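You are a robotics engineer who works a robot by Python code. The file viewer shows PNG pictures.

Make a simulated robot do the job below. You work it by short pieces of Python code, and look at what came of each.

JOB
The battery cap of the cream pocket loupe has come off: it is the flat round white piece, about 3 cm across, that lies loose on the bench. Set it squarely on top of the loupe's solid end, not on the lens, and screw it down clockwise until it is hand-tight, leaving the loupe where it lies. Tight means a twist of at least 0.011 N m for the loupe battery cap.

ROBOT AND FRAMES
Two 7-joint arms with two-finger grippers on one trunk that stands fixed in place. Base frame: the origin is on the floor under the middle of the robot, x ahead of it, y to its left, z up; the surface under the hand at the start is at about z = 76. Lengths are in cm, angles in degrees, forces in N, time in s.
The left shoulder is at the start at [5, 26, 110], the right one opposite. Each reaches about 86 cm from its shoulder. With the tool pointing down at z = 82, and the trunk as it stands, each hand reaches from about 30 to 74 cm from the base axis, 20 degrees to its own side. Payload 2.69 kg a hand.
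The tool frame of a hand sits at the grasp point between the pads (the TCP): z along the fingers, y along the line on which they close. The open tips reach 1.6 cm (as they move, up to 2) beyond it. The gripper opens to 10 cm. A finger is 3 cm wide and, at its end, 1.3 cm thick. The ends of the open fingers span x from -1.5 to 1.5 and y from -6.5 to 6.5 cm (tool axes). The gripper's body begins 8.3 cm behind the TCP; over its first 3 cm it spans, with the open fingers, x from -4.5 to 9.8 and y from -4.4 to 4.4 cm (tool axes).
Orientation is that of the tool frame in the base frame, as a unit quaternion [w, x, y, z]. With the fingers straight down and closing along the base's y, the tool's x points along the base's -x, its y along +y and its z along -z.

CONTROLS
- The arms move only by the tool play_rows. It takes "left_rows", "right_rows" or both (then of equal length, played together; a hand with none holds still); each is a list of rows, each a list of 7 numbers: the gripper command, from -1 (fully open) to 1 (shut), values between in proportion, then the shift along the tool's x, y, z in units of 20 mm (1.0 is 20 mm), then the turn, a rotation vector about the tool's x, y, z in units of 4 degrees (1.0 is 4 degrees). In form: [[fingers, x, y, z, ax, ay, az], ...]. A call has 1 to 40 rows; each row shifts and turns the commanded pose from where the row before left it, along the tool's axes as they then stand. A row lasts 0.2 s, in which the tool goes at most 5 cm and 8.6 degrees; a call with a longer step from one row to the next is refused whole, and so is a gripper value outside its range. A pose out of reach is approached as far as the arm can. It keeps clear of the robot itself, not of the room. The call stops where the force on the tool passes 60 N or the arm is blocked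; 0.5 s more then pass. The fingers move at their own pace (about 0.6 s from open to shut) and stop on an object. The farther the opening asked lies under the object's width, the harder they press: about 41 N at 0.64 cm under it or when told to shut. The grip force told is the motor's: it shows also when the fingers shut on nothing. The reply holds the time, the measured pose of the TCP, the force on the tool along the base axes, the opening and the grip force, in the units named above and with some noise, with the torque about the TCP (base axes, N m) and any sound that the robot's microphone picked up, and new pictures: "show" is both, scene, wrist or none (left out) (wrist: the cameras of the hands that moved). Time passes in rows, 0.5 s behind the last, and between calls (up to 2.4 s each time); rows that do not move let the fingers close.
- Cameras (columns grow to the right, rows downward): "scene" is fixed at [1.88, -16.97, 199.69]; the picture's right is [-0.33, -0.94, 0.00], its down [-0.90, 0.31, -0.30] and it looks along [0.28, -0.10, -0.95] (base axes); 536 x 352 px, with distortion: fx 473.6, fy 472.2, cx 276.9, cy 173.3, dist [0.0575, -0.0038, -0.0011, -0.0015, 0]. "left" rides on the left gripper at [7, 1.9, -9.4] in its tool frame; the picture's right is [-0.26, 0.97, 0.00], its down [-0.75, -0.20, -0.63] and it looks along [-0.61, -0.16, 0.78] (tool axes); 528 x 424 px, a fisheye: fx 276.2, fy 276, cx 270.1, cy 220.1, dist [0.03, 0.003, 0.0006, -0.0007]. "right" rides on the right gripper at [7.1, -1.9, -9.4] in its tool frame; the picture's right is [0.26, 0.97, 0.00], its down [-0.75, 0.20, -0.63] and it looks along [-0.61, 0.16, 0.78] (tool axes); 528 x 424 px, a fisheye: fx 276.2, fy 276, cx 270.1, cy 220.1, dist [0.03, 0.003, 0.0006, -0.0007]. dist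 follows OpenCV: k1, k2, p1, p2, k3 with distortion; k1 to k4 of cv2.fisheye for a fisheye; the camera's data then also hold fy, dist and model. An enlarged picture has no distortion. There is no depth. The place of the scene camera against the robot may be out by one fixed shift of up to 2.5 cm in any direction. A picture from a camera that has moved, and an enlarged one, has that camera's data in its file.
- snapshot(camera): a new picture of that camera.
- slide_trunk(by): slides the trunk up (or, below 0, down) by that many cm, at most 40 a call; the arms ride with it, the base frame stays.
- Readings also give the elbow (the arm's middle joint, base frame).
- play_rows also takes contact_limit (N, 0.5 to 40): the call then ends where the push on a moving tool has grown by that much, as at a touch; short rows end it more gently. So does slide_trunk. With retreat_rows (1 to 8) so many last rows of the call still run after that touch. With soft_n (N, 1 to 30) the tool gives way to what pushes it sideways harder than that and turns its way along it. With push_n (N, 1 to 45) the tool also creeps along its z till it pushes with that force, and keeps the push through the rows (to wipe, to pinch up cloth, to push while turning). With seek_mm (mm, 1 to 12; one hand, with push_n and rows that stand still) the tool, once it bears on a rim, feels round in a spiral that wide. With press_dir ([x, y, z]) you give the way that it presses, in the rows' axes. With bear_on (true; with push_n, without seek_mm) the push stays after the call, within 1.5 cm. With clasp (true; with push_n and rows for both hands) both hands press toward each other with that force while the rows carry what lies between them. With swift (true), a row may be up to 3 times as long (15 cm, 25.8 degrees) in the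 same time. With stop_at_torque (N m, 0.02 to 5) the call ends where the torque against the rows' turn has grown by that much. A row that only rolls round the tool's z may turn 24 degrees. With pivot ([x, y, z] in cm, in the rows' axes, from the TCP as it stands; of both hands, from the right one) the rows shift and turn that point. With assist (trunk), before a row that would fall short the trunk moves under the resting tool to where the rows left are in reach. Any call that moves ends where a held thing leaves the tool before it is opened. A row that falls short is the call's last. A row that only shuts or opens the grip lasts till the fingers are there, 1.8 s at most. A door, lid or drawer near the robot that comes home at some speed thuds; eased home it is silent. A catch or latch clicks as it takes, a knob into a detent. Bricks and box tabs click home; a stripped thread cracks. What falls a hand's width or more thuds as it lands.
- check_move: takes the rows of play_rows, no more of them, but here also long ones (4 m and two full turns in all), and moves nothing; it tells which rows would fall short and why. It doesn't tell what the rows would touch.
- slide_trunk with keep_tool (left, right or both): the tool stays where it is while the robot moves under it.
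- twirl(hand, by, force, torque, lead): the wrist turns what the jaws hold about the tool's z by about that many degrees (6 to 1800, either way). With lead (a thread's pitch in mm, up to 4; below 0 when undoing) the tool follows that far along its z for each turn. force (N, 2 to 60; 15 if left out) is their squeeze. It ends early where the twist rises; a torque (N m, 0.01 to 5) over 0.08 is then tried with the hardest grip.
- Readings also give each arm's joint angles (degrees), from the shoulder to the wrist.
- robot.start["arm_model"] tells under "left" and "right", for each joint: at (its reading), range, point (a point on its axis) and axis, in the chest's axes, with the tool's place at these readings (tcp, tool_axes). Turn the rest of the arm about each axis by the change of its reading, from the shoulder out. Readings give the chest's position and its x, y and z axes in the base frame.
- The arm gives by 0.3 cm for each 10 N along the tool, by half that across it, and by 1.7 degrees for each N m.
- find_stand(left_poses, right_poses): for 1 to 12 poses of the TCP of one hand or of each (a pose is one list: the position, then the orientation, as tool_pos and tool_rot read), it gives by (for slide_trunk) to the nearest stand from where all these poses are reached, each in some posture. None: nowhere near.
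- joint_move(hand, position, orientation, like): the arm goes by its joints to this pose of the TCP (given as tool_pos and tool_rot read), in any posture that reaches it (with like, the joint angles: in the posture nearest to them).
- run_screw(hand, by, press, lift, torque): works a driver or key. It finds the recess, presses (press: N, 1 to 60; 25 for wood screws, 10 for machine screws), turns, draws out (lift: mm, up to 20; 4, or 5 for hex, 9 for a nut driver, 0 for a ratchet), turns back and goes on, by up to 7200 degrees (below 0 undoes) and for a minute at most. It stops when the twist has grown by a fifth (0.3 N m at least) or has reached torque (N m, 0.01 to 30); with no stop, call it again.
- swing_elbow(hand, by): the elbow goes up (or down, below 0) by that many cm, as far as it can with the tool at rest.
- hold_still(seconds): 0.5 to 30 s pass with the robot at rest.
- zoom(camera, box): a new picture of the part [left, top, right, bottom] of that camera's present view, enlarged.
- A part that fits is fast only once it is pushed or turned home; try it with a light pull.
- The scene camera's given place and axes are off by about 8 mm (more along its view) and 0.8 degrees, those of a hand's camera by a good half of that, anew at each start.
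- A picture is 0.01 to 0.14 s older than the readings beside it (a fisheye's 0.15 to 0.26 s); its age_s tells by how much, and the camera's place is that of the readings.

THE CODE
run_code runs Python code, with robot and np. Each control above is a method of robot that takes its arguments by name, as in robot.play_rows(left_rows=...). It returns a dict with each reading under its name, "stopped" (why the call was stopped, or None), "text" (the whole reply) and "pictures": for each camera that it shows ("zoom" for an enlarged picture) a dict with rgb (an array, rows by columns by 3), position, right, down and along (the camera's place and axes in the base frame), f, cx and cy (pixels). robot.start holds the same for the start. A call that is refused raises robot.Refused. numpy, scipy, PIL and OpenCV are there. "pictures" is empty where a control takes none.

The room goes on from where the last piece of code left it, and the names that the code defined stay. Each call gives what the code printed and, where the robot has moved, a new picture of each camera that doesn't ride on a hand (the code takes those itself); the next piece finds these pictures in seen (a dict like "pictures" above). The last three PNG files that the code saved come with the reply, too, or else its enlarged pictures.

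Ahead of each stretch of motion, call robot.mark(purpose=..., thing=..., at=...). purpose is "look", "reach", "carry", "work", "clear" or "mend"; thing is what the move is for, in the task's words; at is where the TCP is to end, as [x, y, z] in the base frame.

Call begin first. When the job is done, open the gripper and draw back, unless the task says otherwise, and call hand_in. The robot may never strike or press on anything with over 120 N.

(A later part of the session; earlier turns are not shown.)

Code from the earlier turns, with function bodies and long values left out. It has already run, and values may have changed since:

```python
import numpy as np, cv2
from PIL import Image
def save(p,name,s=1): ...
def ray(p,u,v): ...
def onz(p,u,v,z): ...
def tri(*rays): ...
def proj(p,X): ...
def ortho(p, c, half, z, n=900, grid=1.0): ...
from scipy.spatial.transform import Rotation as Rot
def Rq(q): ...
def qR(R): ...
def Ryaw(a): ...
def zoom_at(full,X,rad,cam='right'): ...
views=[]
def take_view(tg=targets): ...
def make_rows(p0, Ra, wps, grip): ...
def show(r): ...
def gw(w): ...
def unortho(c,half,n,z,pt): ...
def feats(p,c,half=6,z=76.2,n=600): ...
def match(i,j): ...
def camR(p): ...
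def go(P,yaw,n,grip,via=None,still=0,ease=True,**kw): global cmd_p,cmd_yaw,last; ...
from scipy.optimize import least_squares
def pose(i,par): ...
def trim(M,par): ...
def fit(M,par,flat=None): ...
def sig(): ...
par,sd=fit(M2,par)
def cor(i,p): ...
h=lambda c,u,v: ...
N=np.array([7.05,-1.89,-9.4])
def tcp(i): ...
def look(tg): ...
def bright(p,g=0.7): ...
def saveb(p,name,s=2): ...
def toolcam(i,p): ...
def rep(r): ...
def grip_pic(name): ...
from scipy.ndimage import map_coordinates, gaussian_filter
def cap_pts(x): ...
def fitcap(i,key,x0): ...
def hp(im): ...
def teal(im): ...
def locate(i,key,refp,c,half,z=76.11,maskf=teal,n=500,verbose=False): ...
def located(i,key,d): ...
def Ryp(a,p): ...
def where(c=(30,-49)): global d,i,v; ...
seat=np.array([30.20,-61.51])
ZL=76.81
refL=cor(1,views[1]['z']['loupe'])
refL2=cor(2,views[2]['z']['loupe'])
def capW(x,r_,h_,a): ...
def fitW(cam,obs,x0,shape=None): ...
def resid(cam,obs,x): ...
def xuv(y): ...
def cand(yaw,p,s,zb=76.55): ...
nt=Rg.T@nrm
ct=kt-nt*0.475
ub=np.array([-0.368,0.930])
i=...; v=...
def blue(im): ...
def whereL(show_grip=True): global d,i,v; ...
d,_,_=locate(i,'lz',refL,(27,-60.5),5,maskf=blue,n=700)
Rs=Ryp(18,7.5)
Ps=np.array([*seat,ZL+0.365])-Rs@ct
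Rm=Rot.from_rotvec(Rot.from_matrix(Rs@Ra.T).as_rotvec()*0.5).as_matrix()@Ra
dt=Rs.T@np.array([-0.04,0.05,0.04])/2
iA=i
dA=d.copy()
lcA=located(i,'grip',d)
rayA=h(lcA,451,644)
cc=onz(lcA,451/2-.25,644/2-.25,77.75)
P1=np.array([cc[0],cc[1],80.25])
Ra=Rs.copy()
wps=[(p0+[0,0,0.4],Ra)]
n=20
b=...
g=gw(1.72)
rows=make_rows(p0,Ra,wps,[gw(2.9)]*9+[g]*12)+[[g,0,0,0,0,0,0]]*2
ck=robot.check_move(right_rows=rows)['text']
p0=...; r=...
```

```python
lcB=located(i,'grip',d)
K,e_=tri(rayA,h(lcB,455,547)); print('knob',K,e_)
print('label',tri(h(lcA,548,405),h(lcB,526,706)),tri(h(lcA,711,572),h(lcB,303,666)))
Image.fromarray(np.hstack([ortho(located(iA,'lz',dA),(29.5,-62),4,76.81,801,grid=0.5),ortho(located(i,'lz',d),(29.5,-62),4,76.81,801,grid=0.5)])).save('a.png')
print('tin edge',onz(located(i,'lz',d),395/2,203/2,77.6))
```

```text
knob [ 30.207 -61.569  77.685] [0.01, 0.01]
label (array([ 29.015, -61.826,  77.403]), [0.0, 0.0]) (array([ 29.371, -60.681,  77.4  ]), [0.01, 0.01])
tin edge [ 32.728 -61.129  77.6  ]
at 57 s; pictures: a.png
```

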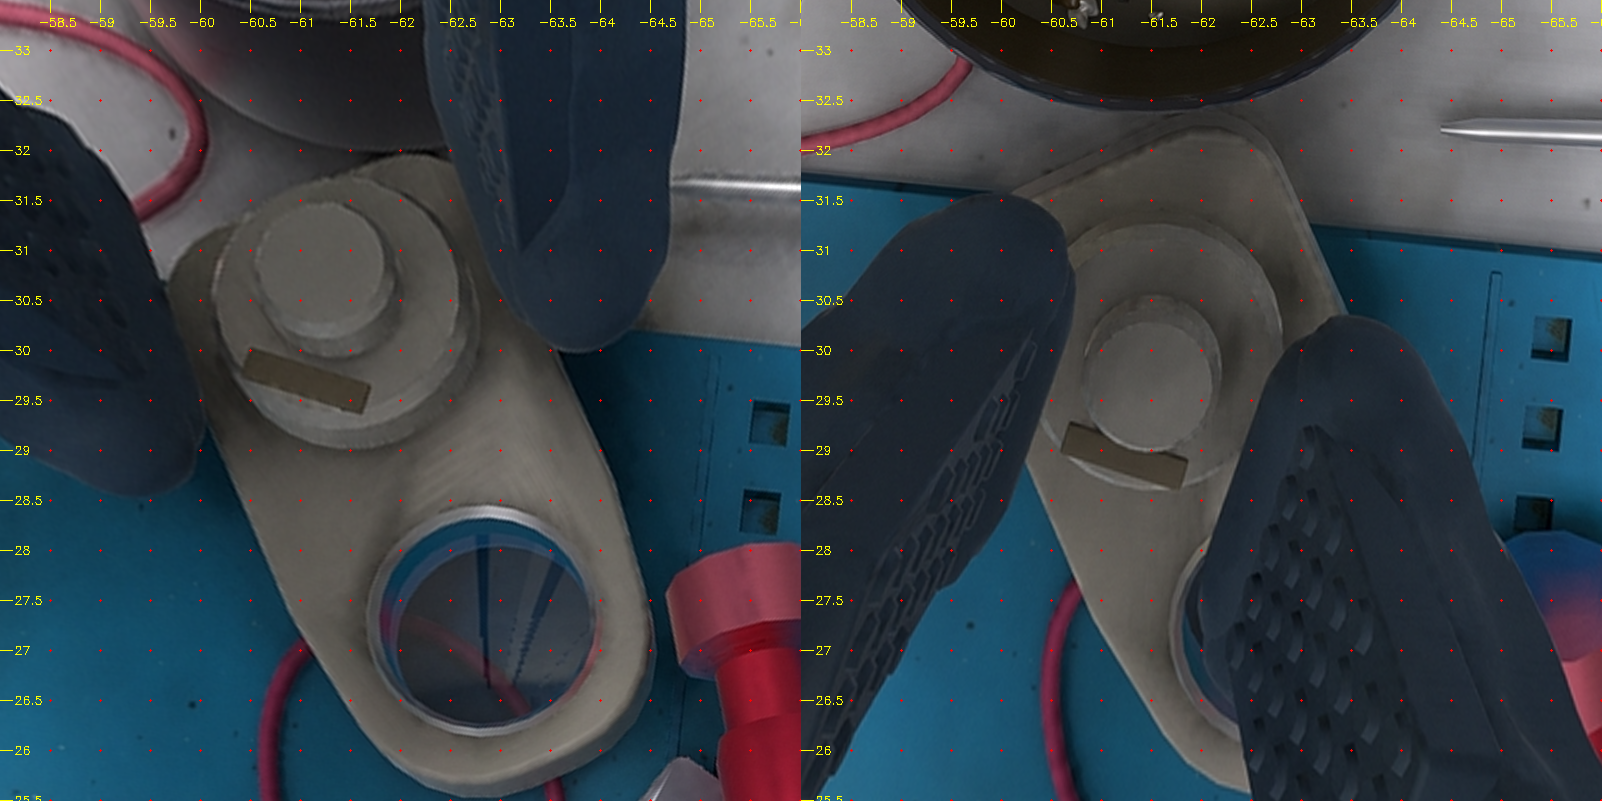

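```python
Rt=Ryaw(160); Pt=np.array([K[0]-0.02,K[1],79.68])
wps=[(Pt+[0,0,z],Rt) for z in (0.35,0.12,0.0)]
last=r=robot.play_rows(right_rows=make_rows(p0,Rt,wps,g),contact_limit=3.0); rep(r)
robot.mark(purpose='work',thing='loupe battery cap',at=[float(x) for x in Pt])
def yaw_of(r):
    R=Rq(r['right_tool_rot']); return np.degrees(np.arctan2(-R[1,0],-R[0,0]))
last=r=robot.play_rows(right_rows=[[g,0,0,0,0,0,0]]*2+[[g,0,0,0,0,0,a/4] for a in (4,8,8,8,8,8,8,6,2)]+[[g,0,0,0,0,0,0]],push_n=5,stop_at_torque=0.04); rep(r); print('yaw',yaw_of(r))
p0=whereL()
```

```text
clock: 57.9
right_tool_pos: [30.11, -61.59, 79.52]
right_tool_rot: [-0.001, 0.985, -0.173, -0.001]
right_force: [0.2, 0.4, 0.5]
right_ft_torque: [0.0, 0.02, 0.0]
right_gripper_width: 1.71
right_finger_force: 0.1
right_joint angles: [26.2, 105.0, -57.5, 100.3, 99.6, -58.3, -163.0]
right_elbow: [2.93, -58.29, 116.61]
right joints allow a turn about the tool's z of: [360.0, -10.0]
clock: 60.6
right_tool_pos: [30.11, -61.58, 79.45]
right_tool_rot: [0.001, 0.766, -0.643, -0.002]
right_force: [-1.0, 0.7, 4.5]
right_ft_torque: [-0.05, 0.1, 0.01]
right_gripper_width: 1.71
right_finger_force: 0.1
right_joint angles: [23.9, 105.1, -55.9, 100.1, 100.0, -57.8, -102.8]
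right_elbow: [3.44, -58.29, 117.01]
right joints allow a turn about the tool's z of: [310.0, -70.0]
yaw 99.97787560385247
tcp [ 30.215 -61.699  79.565] 7 0.6470598132516571
at 61 s; pictures: scene, a.png, b.png
```

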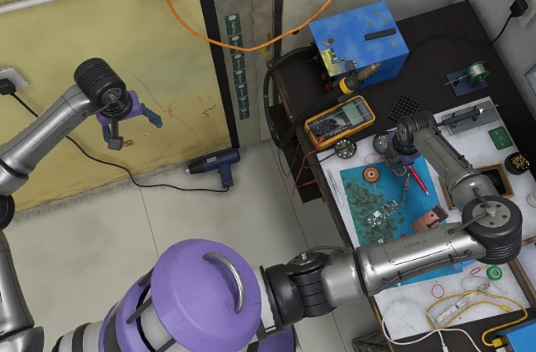

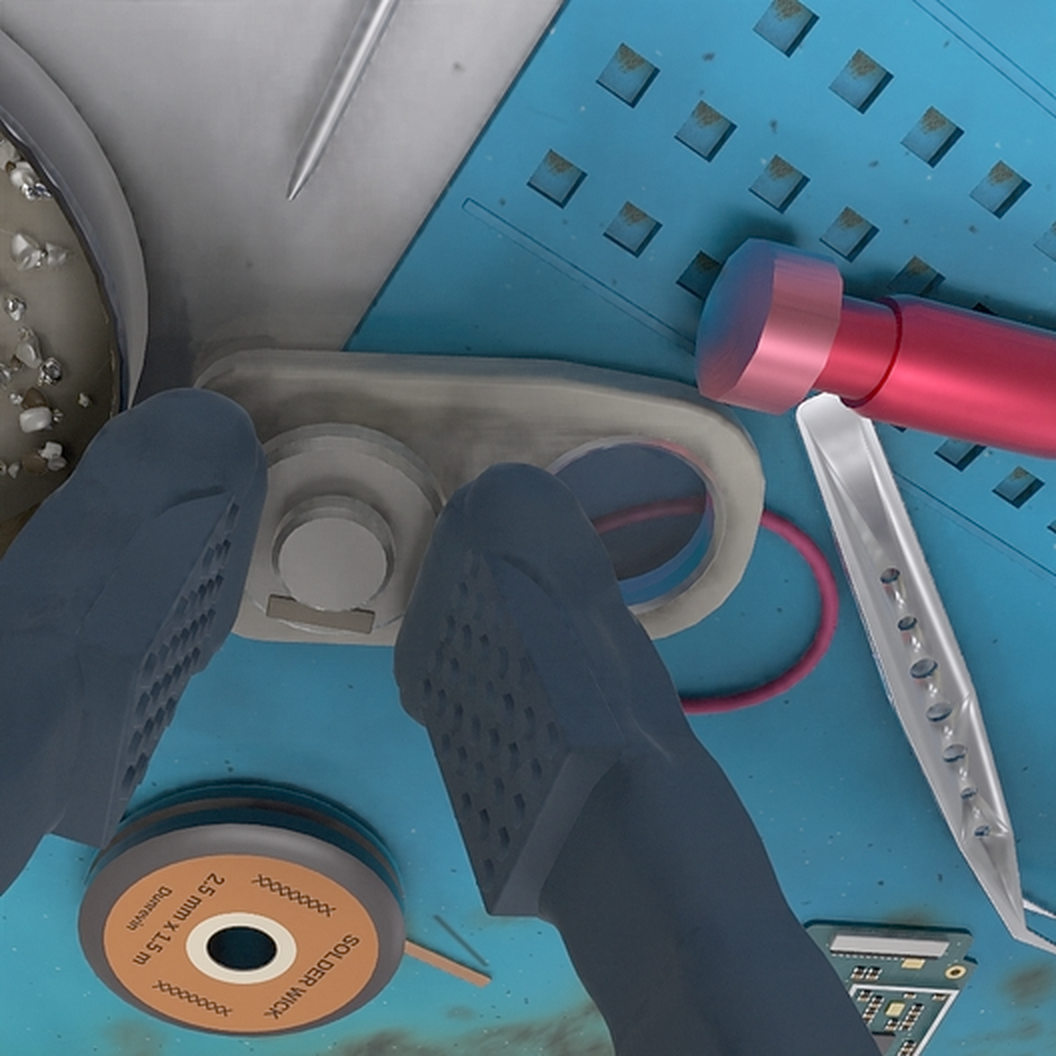

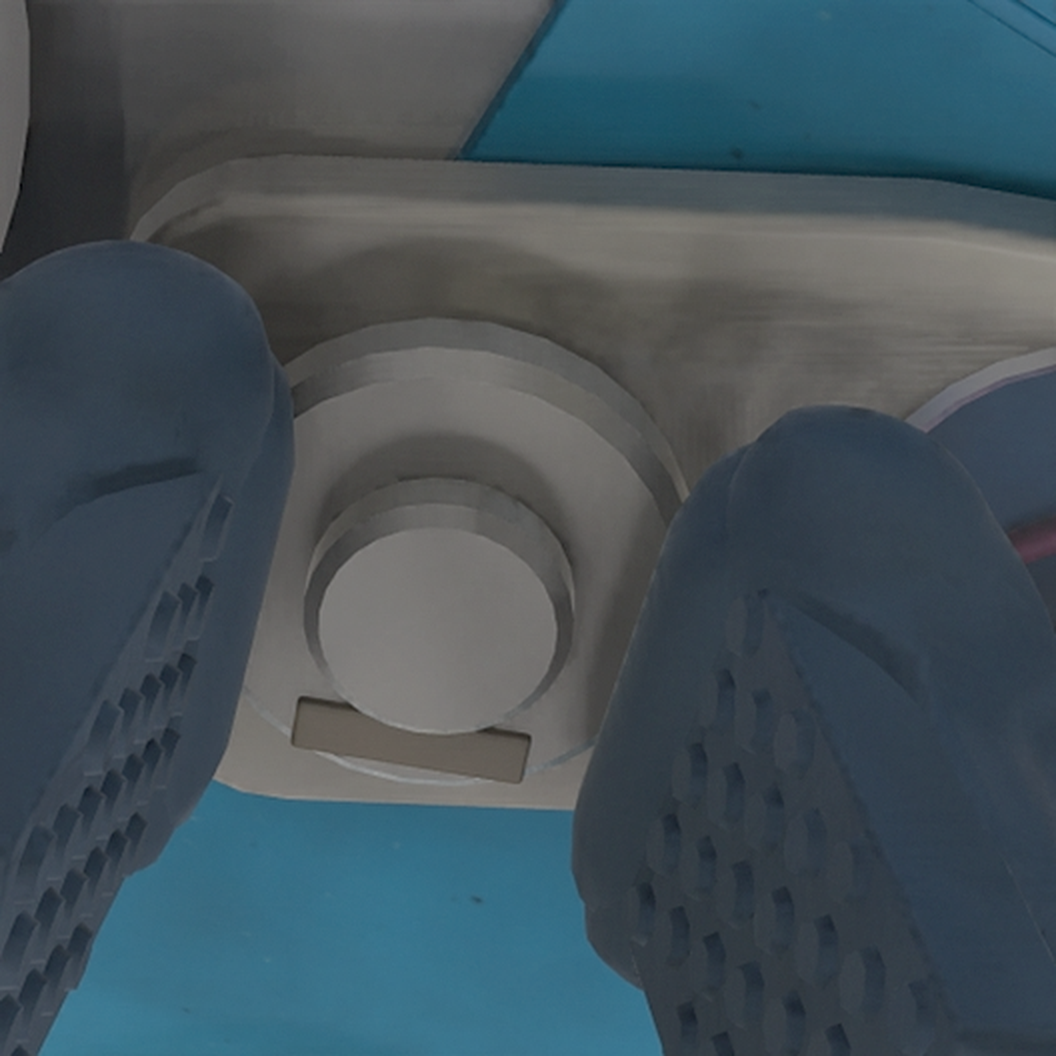

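```python
def turn(deg,push=5,tq=0.04,step=8):
    global last,r,p0
    n=int(np.ceil(deg/step))+1; w=np.ones(n); w[0]=w[-1]=0.5; w*=deg/w.sum()
    kw={'stop_at_torque':tq} if tq else {}
    last=r=robot.play_rows(right_rows=[[g,0,0,0,0,0,float(a)/4] for a in w]+[[g,0,0,0,0,0,0]],push_n=push,**kw); rep(r); print('yaw',yaw_of(r))
    p0=whereL()
    Image.fromarray(ortho(located(i,'lz',d),(29.5,-62),4.5,76.81,901,grid=0.5)).save('a.png')
turn(120)
```

```text
clock: 64.3
right_tool_pos: [30.1, -61.73, 79.39]
right_tool_rot: [-0.001, 0.174, 0.985, 0.0]
right_force: [-0.4, -0.2, 3.5]
right_ft_torque: [0.01, 0.01, 0.0]
right_gripper_width: 1.71
right_finger_force: 0.0
right_joint angles: [18.7, 106.2, -52.6, 100.3, 101.6, -55.6, 16.9]
right_elbow: [3.65, -57.86, 117.66]
right joints allow a turn about the tool's z of: [190.0, -190.0]
yaw -20.035888568866145
tcp [ 30.18  -61.614  79.522] 18 0.7247352013573866
at 64 s; pictures: scene, b.png, a.png
```

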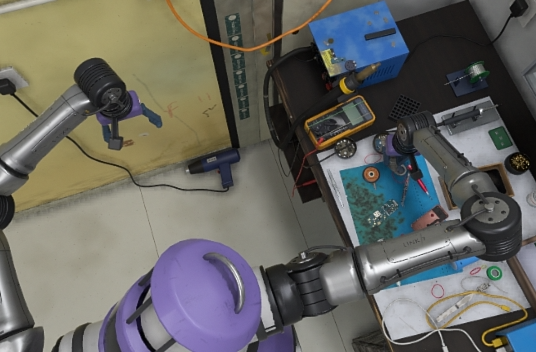

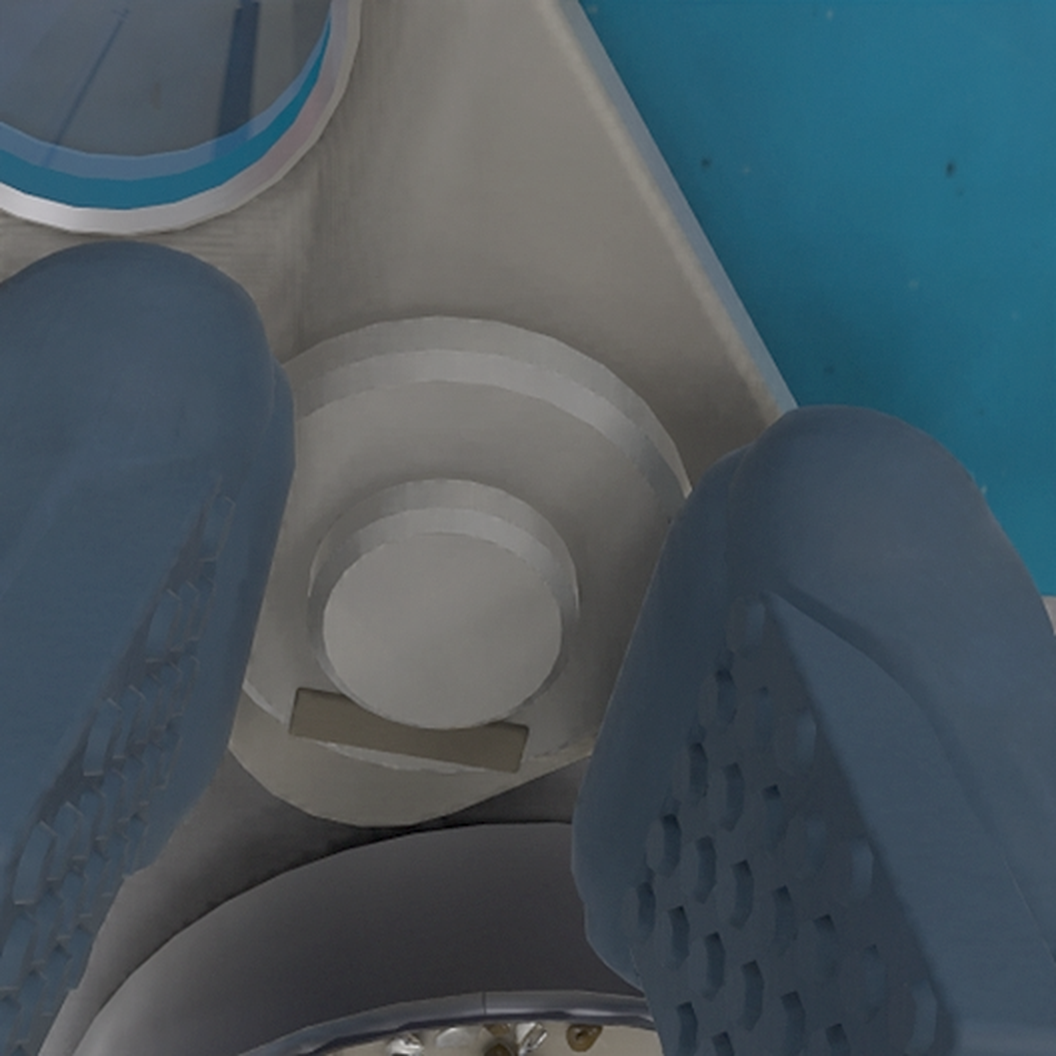

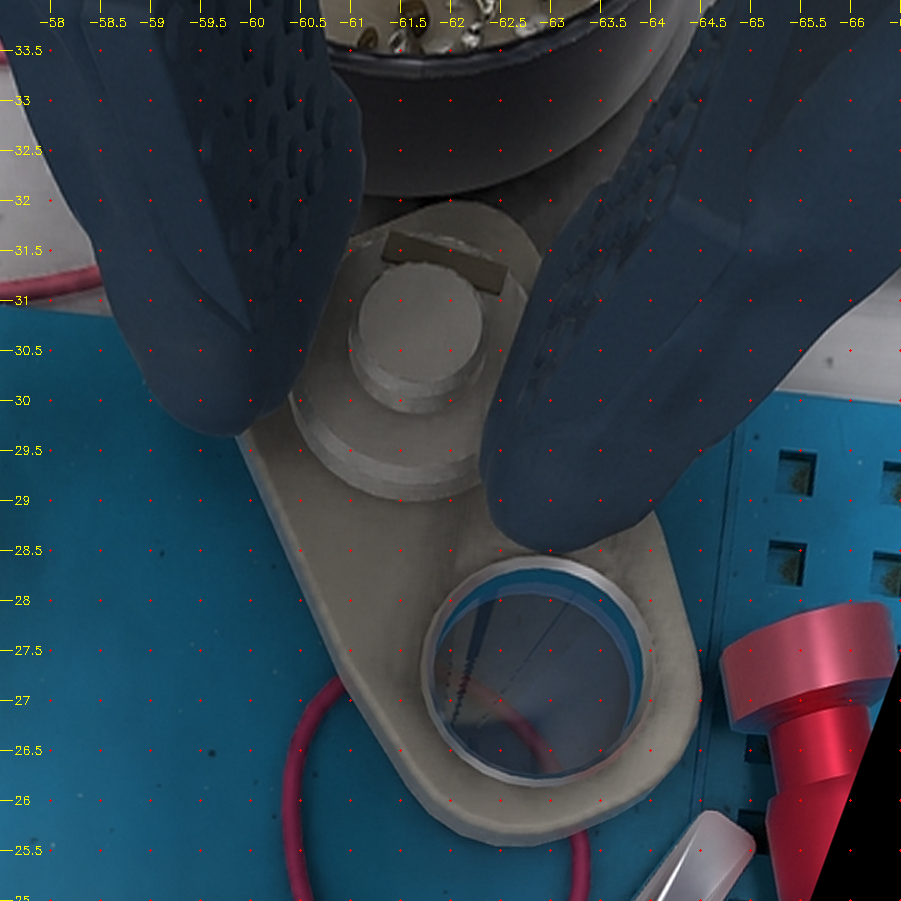

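```python
turn(100)
```

```text
clock: 69.6
right_tool_pos: [30.06, -61.69, 79.36]
right_tool_rot: [-0.001, 0.867, 0.499, -0.001]
right_force: [-1.3, 0.0, 3.0]
right_ft_torque: [0.01, 0.04, -0.04]
right_gripper_width: 1.81
right_finger_force: 1.5
right_joint angles: [13.5, 107.4, -49.4, 100.3, 103.6, -53.6, 116.2]
right_elbow: [4.28, -57.99, 118.59]
right joints allow a turn about the tool's z of: [90.0, -290.0]
yaw -120.15496849931552
tcp [ 30.064 -61.638  79.448] 14 0.8703104200704553
at 70 s; pictures: scene, b.png, a.png
```

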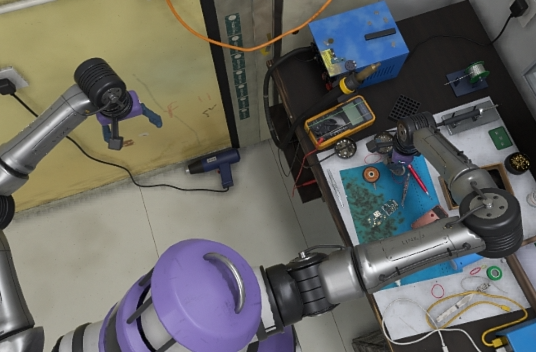

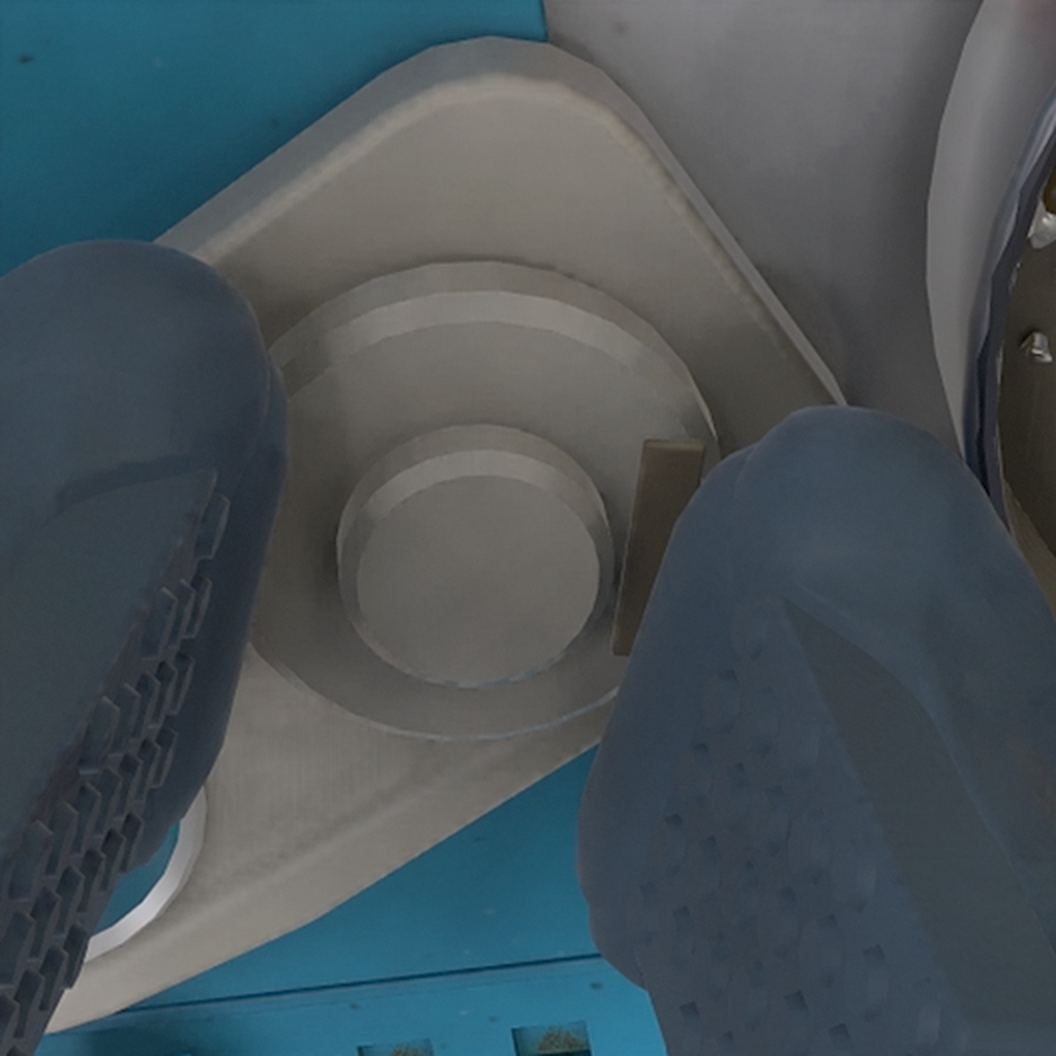

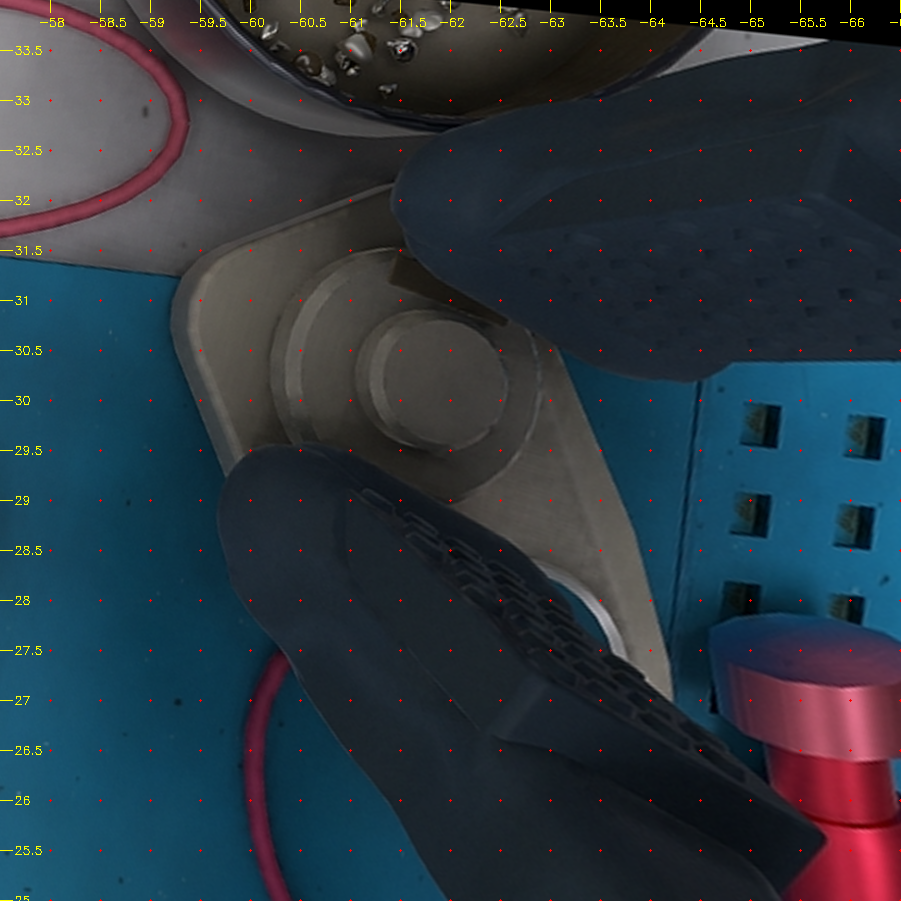

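```python
def locate6(i,key,refs,c=(27.5,-61.5),half=6.0,z=76.11,n=840):
    q=cor(i,views[i]['z'][key]); W=[];U=[]
    B=ortho(q,c,half,z,n,0); b=hp(B).astype(np.float32)
    mk=lambda A: cv2.erode(cv2.morphologyEx(blue(A).astype(np.uint8),cv2.MORPH_CLOSE,np.ones((9,9),np.uint8)),np.ones((25,25),np.uint8))
    mb=mk(B)
    for refp in refs:
        A=ortho(refp,c,half,z,n,0); a=hp(A).astype(np.float32)
        m=mk(A)&mb&(cv2.dilate((gaussian_filter(abs(a),4)>0.025).astype(np.uint8),np.ones((15,15),np.uint8))==0)
        pts=cv2.goodFeaturesToTrack(a,150,0.005,10,mask=m.astype(np.uint8))
        if pts is None: continue
        for u,v_ in pts.reshape(-1,2).astype(int):
            w=14;s=30
            if min(u,v_)<w+s or max(u,v_)>=n-w-s: continue
            cc=cv2.matchTemplate(b[v_-w-s:v_+w+s+1,u-w-s:u+w+s+1],a[v_-w:v_+w+1,u-w:u+w+1],cv2.TM_CCOEFF_NORMED)
            _,mxv,_,(x,y)=cv2.minMaxLoc(cc)
            if mxv<0.7 or not(0<x<2*s and 0<y<2*s): continue
            dx=x-s+0.5*(cc[y,x-1]-cc[y,x+1])/(cc[y,x-1]-2*mxv+cc[y,x+1]);dy=y-s+0.5*(cc[y-1,x]-cc[y+1,x])/(cc[y-1,x]-2*mxv+cc[y+1,x])
            W.append(unortho(c,half,n,z,(u,v_)));U.append(proj(q,unortho(c,half,n,z,(u+dx,v_+dy))))
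    W=np.array(W);U=np.array(U)
    def app(p,x):
        qq=dict(p);E=Rot.from_rotvec(x[3:],degrees=True).as_matrix();qq['position']=p['position']+x[:3]
        for k in('right','down','along'): qq[k]=E@p[k]
        return qq
    f=lambda x: np.concatenate([(proj(app(q,x),W)-U).ravel(),x[3:5]*1.5])
    x=np.zeros(6)
    for fs in (5,1,0.3): x=least_squares(f,x,loss='cauchy',f_scale=fs).x
    e=np.linalg.norm(proj(app(q,x),W)-U,axis=1)
    print(i,'inl',(e<0.6).sum(),'/',len(e),x,'tcp',tcp(i)+x[:3]-(Rot.from_rotvec(x[3:],degrees=True).as_matrix()-np.eye(3))@Rq(views[i]['r']['right_tool_rot'])@N)
    return {k:app(cor(i,p),x) for k,p in views[i]['z'].items()}
print(iA,i)
L={}
L[iA]=locate6(iA,'lz',[refL,refL2])
for j in range(iA-2,i+1):
    if j!=iA: L[j]=locate6(j,'lz',[L[iA]['lz'],refL,refL2])
G=lambda j:L[iA+j]['grip']
print('before',tri(h(G(0),451,644),h(G(1),455,547)))
print('before label',tri(h(G(0),548,405),h(G(1),526,706)),tri(h(G(0),711,572),h(G(1),303,666)))
print('60/180',tri(h(G(2),438,630),h(G(3),443,630)))
print('180/now',tri(h(G(3),443,630),h(G(4),478,579)))
print('lens',tri(h(L[iA-2]['lz'],464,512),h(refL,596,290)))
Image.fromarray(np.vstack([np.hstack([ortho(L[iA+j]['lz'],(29.2,-62),3.8,76.78,700,grid=0.5) for j in jj]) for jj in((0,2),(3,4))])).save('a.png')
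```

```text
26 30
26 inl 48 / 74 [ 0.035 -0.176 -0.017  0.097 -0.024  0.041] tcp [ 30.379 -61.502  79.255]
24 inl 88 / 118 [-0.05  -0.221  0.041  0.27  -0.033  0.004] tcp [ 30.402 -61.357  79.928]
25 inl 82 / 127 [ 0.023 -0.174 -0.074  0.212 -0.155 -0.125] tcp [ 30.46  -61.528  79.254]
27 inl 49 / 77 [ 0.043 -0.014 -0.039 -0.115  0.114 -0.193] tcp [ 30.218 -61.526  80.227]
28 inl 18 / 46 [ 0.051 -0.039  0.148 -0.029 -0.018  0.618] tcp [ 30.239 -61.632  79.564]
29 inl 54 / 85 [ 0.043 -0.276 -0.069  0.266 -0.064  0.449] tcp [ 30.2   -61.592  79.502]
30 inl 46 / 82 [-0.081 -0.211 -0.058  0.266 -0.053  0.475] tcp [ 30.103 -61.612  79.468]
before (array([ 30.2  , -61.574,  77.687]), [0.0, 0.0])
before label (array([ 29.008, -61.829,  77.407]), [0.0, 0.0]) (array([ 29.367, -60.685,  77.401]), [0.0, 0.0])
60/180 (array([ 30.205, -61.585,  77.689]), [0.0, 0.0])
180/now (array([ 30.352, -61.572,  77.421]), [0.04, 0.04])
lens (array([ 27.108, -62.714,  76.839]), [0.04, 0.04])
at 70 s; pictures: a.png
```

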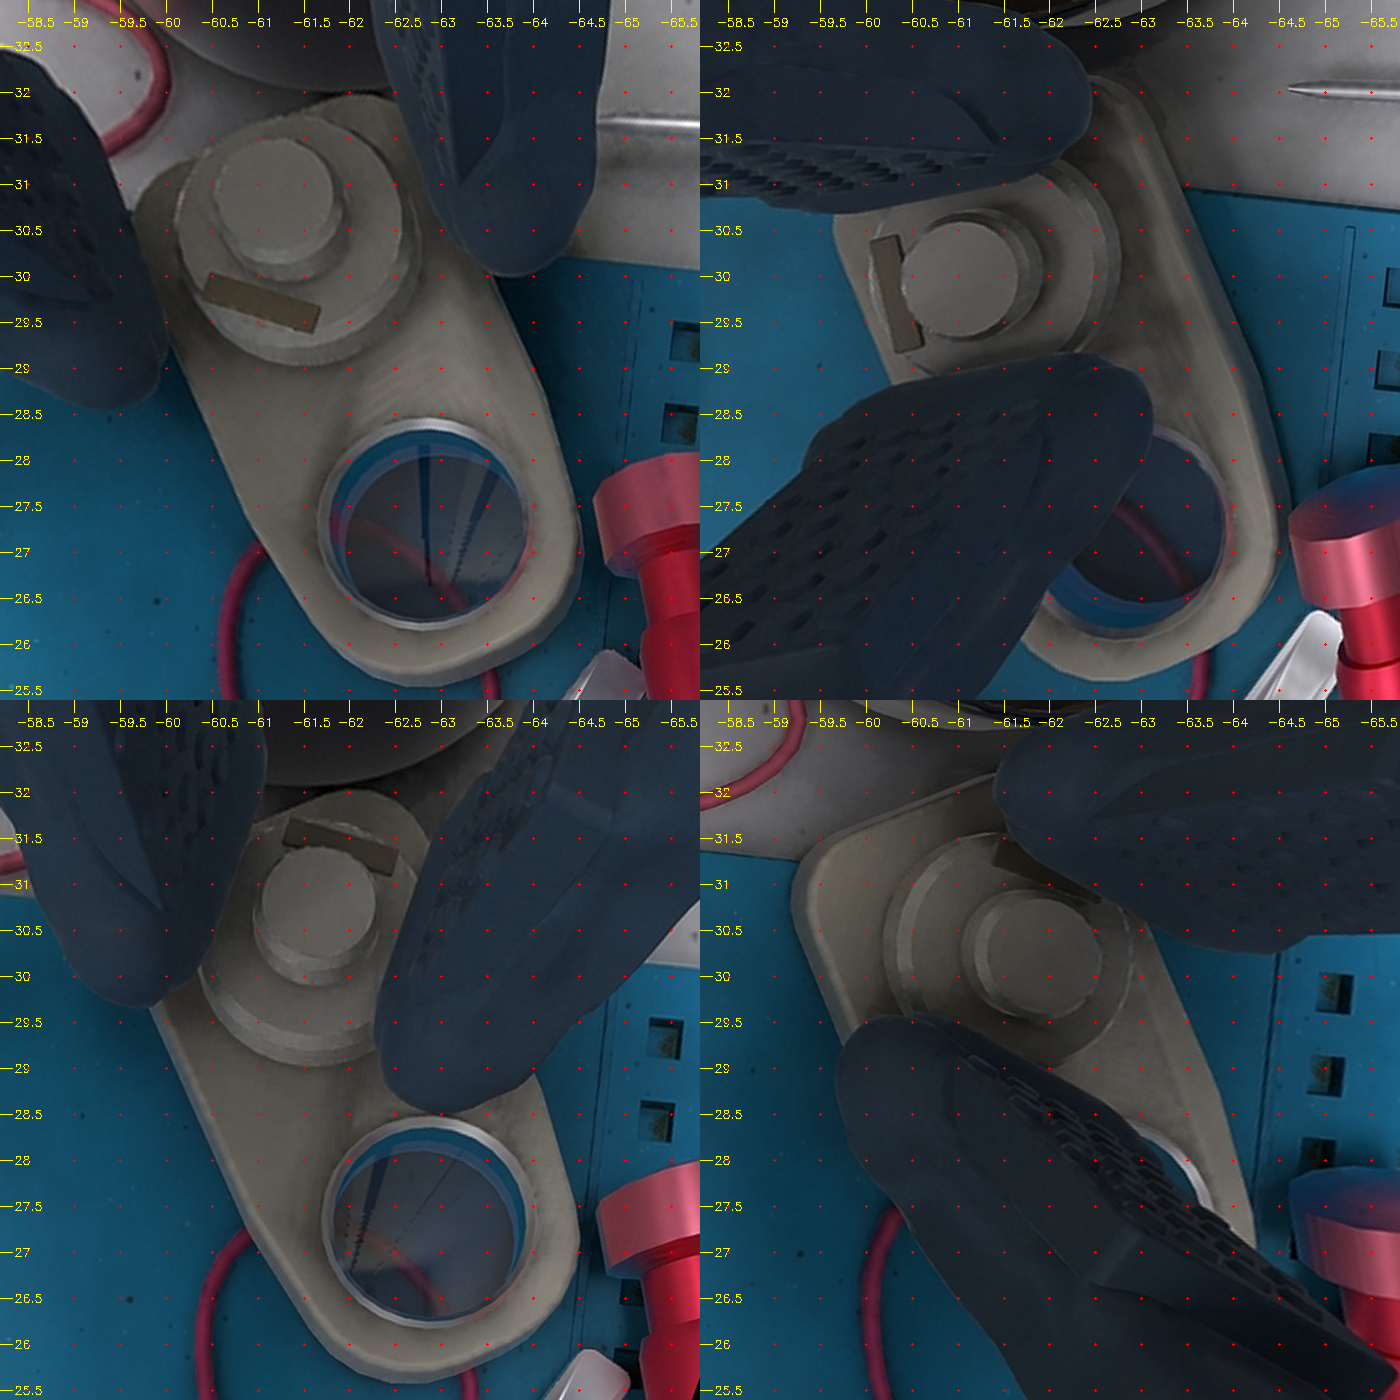

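```python
last=r=robot.play_rows(right_rows=[[g,0,0,0,0,0,0]]+[[g,0,0,0,0,0,a/4] for a in (2,4,5,6,6,6,5,3)]+[[g,0,0,0,0,0,0]]*2,push_n=8,stop_at_torque=0.04); rep(r); print('yaw',yaw_of(r))
def where6():
    global v,i
    v=look({'lz':((28.5,-61.5,76.5),5.0)})
    v['z']['grip']=grip_pic('b.png'); i=len(views)-1
    L[i]=locate6(i,'lz',[L[iA]['lz'],L[iA+1]['lz'],refL,refL2])
    Image.fromarray(ortho(L[i]['lz'],(29.2,-62),3.8,76.78,901,grid=0.5)).save('a.png')
    q=L[i]['lz']; C=camR(q); Rt=C@camR(toolcam(i,v['z']['lz'])).T
    return q['position']-Rt@(N+par[:3])
p0=where6(); print(p0)
```

```text
clock: 70.7
right_tool_pos: [30.15, -61.48, 79.33]
right_tool_rot: [0.002, 0.876, 0.482, 0.002]
right_force: [-0.1, 2.4, 2.2]
right_ft_torque: [0.0, -0.03, 0.02]
right_gripper_width: 1.81
right_finger_force: 1.1
right_joint angles: [13.5, 107.7, -49.5, 100.7, 103.5, -52.9, 118.7]
right_elbow: [4.24, -57.88, 118.71]
right joints allow a turn about the tool's z of: [50.0, -290.0]
stopped in row 4 (right hand): the torque grew by the amount asked; the commanded pose is now the measured one
yaw -122.35808271633233
31 inl 64 / 88 [ 0.174 -0.16  -0.014  0.082  0.078 -0.653] tcp [ 30.196 -61.544  79.488]
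[ 30.194 -61.541  79.489]
at 71 s; pictures: scene, b.png, a.png
```

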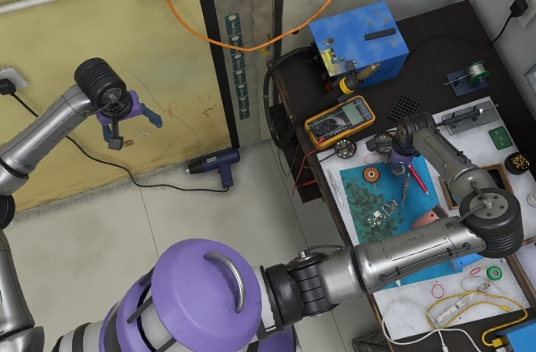

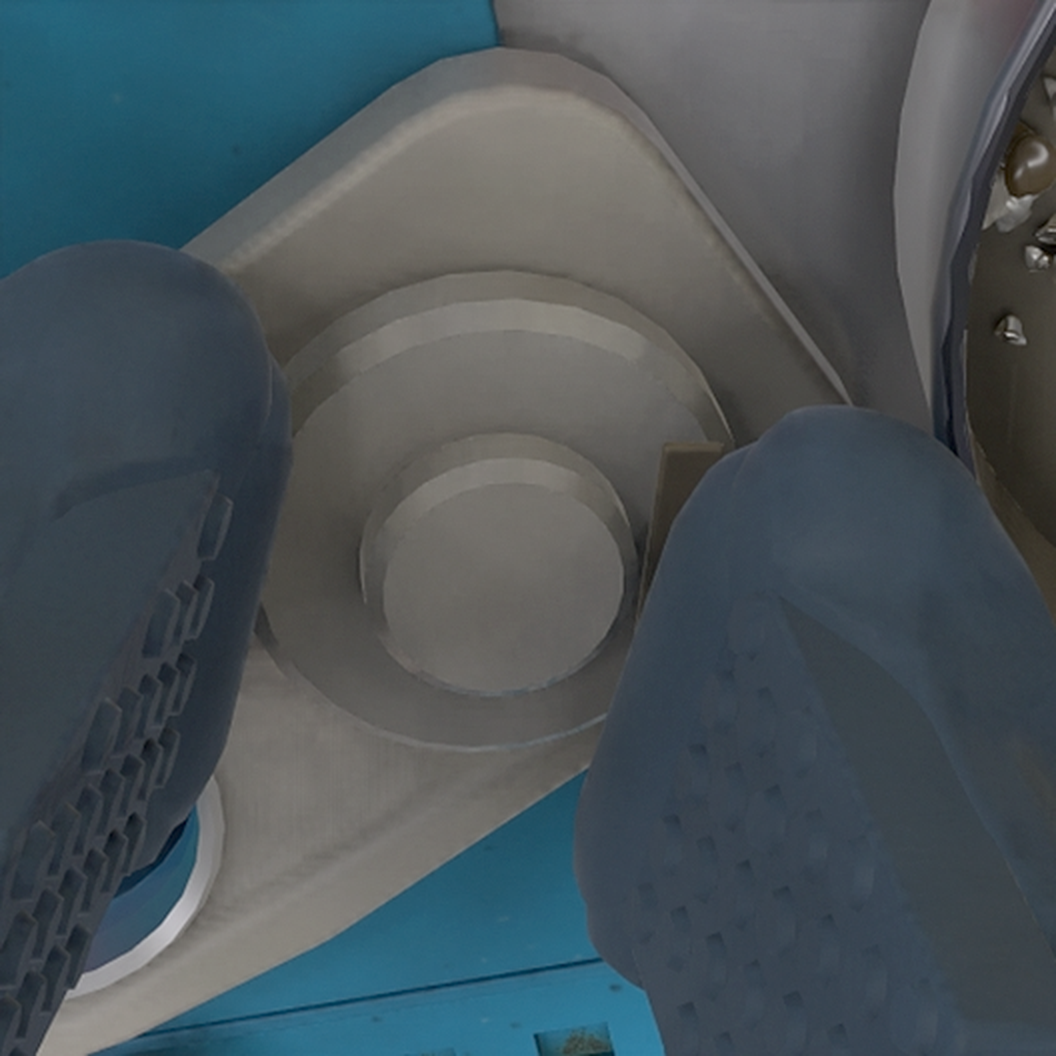

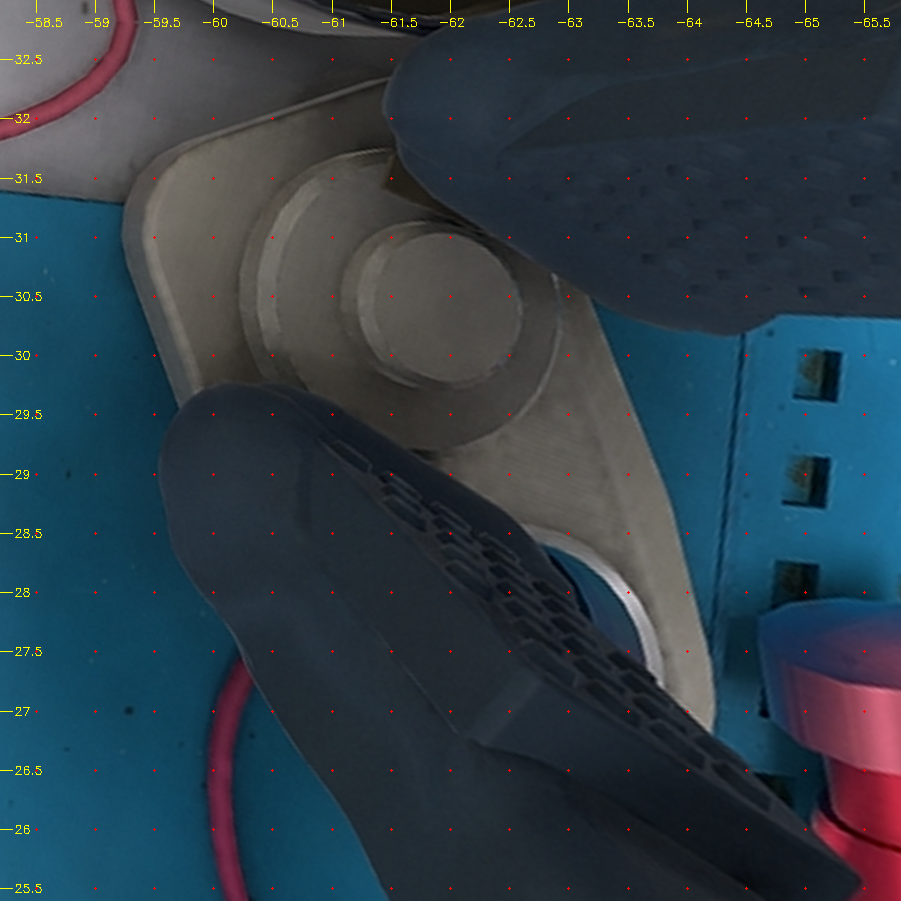

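```python
y0=yaw_of(last); Ra=Ryaw(y0); Y1=-160
P1=np.array([30.25,-61.45,79.85])
wps=[(p0+[-0.08,0,0.2],Ra),(p0+[-0.1,0,0.42],Ryaw(y0-4))]
for t in (0.2,0.42,0.64,0.85,1.0):
    wps.append((wps[1][0]+(P1-wps[1][0])*t**2,Ryaw(y0-4+(Y1-y0+4)*t)))
gs=[g]*6+[gw(2.85)]; g=gw(2.85)
rows=make_rows(p0,Ra,wps,gs)+[[g,0,0,0,0,0,0]]*2
ck=robot.check_move(right_rows=rows)['text']; print(ck)
if ck.startswith('every'):
    robot.mark(purpose='reach',thing='loupe battery cap',at=[30.3,-61.45,79.2])
    last=r=robot.play_rows(right_rows=rows); rep(r); print(yaw_of(r))
    p0=where6(); print(p0)
```

```text
every row is in reach
clock: 72.6
right_tool_pos: [30.1, -61.42, 79.66]
right_tool_rot: [0.002, 0.985, 0.175, 0.0]
right_force: [0.8, -0.6, 0.5]
right_mean force: [-0.03, -0.01, -0.16]
right_ft_torque: [0.03, 0.02, 0.01]
right_gripper_width: 2.84
right_finger_force: 0.1
right_joint angles: [10.8, 108.6, -47.4, 100.9, 104.4, -52.5, 156.5]
right_elbow: [4.94, -57.69, 119.31]
right joints allow a turn about the tool's z of: [50.0, -330.0]
-159.85141341623105
32 inl 17 / 48 [-0.013 -0.137 -0.062  0.006  0.116  0.147] tcp [ 30.288 -61.461  79.703]
[ 30.287 -61.461  79.703]
at 73 s; pictures: scene, b.png, a.png
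```

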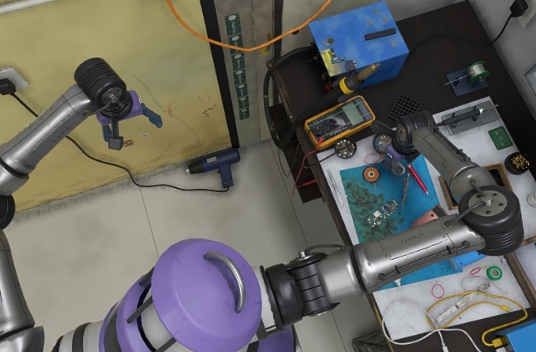

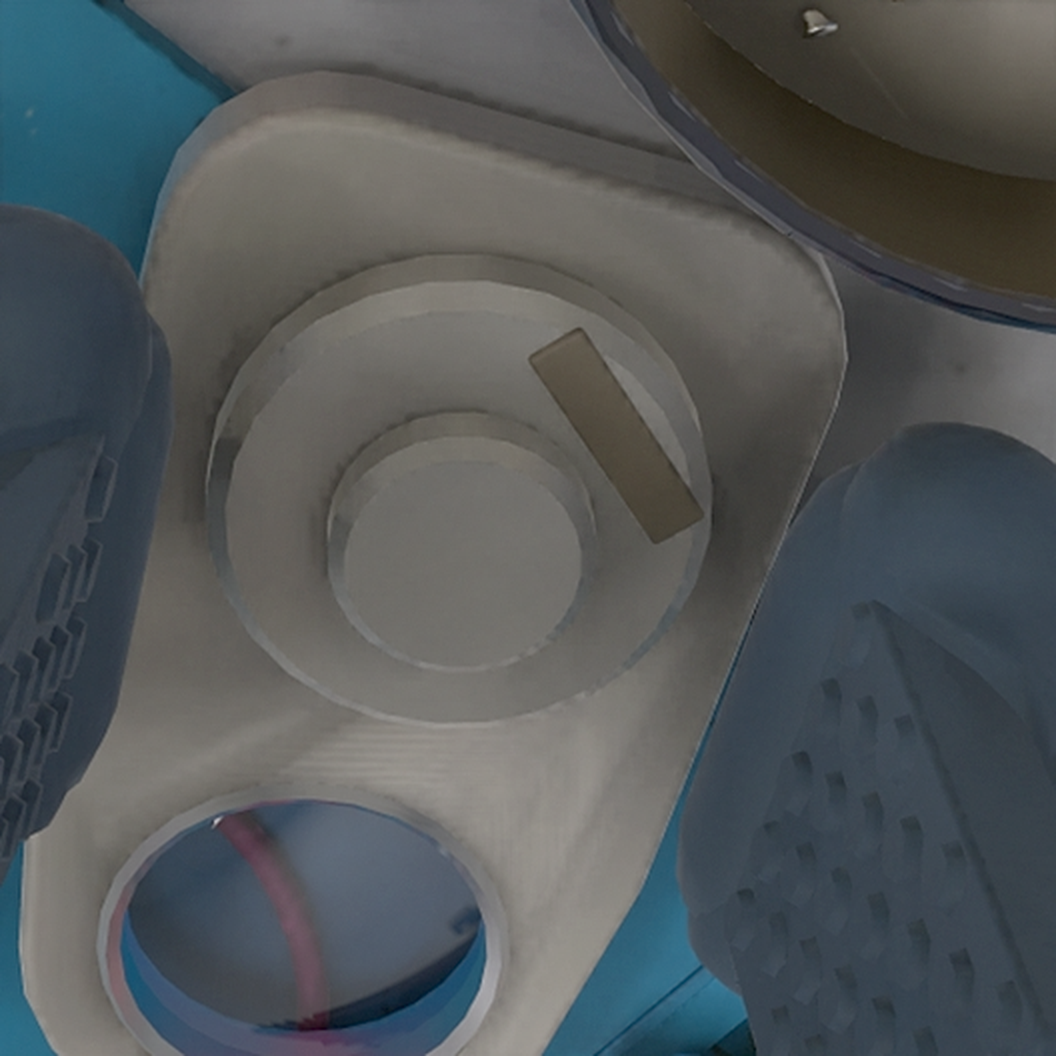

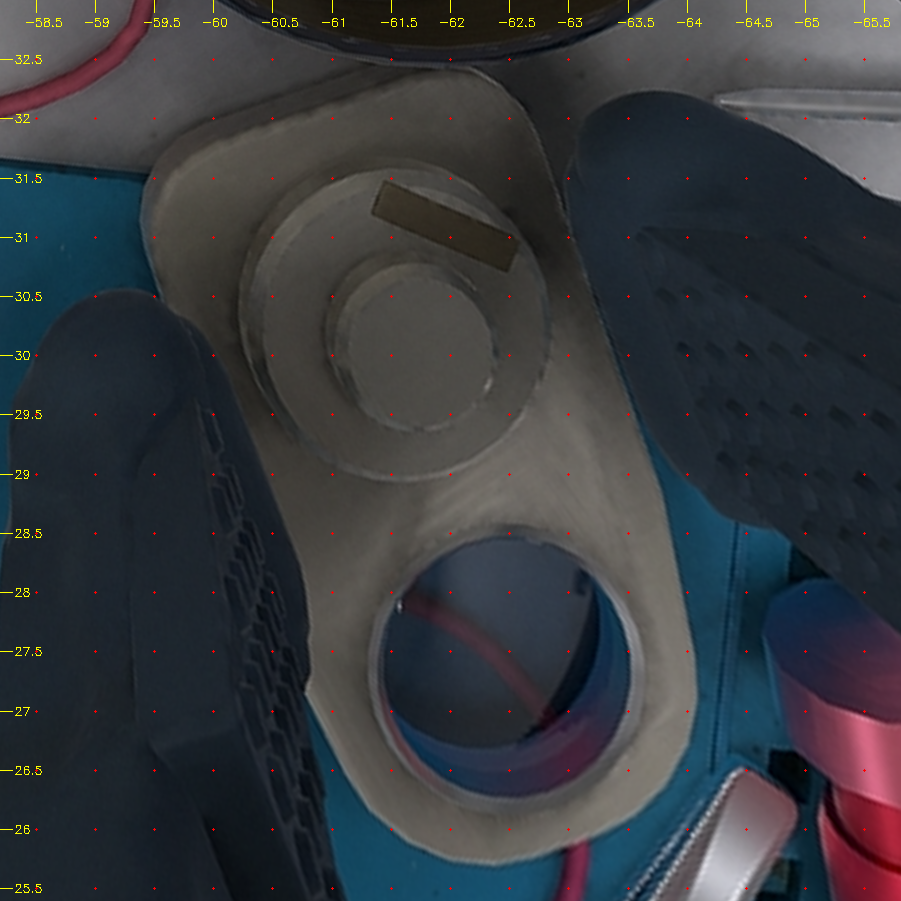

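```python
K=onz(L[i]['grip'],463/2-.25,563/2-.25,77.687); print(K)
print('label',onz(L[i]['grip'],581/2,327/2,77.35),onz(L[i]['grip'],704/2,519/2,77.35))
Rt=Ryaw(-160); Pt=np.array([K[0]-0.1,K[1]-0.036,79.19])
for sy in(-1,1):
    b=Pt+Rt@[0.85,sy*2.11,1.75]; print('tin',np.hypot(b[0]-35.83,b[1]+61.6)-3.79)
wps=[(Pt+[0,0,z],Rt) for z in (0.35,0.18,0.08,0.0,0,0)]
last=r=robot.play_rows(right_rows=make_rows(p0,Rt,wps,g),contact_limit=2.5); rep(r)
p0=where6(); print(p0, Rt.T@(K-p0))
```

```text
[ 30.521 -61.424  77.687]
label [ 31.713 -61.267  77.35 ] [ 31.22  -62.366  77.35 ]
tin 2.0627754413072763
tin 0.3970158396643839
clock: 74.0
right_tool_pos: [30.32, -61.26, 79.21]
right_tool_rot: [0.002, 0.984, 0.176, 0.0]
right_force: [0.5, -0.7, -0.8]
right_mean force: [0.42, 0.26, -0.29]
right_ft_torque: [0.01, -0.04, 0.01]
right_gripper_width: 2.84
right_finger_force: 0.1
right_joint angles: [10.4, 107.7, -47.3, 100.5, 103.8, -52.3, 156.6]
right_elbow: [4.52, -58.07, 118.79]
right joints allow a turn about the tool's z of: [50.0, -330.0]
33 inl 19 / 51 [ 0.085 -0.181  0.019  0.091  0.105  0.05 ] tcp [ 30.39  -61.495  79.205]
[ 30.39  -61.495  79.205] [ 0.147 -0.022  1.518]
at 74 s; pictures: scene, b.png, a.png
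```

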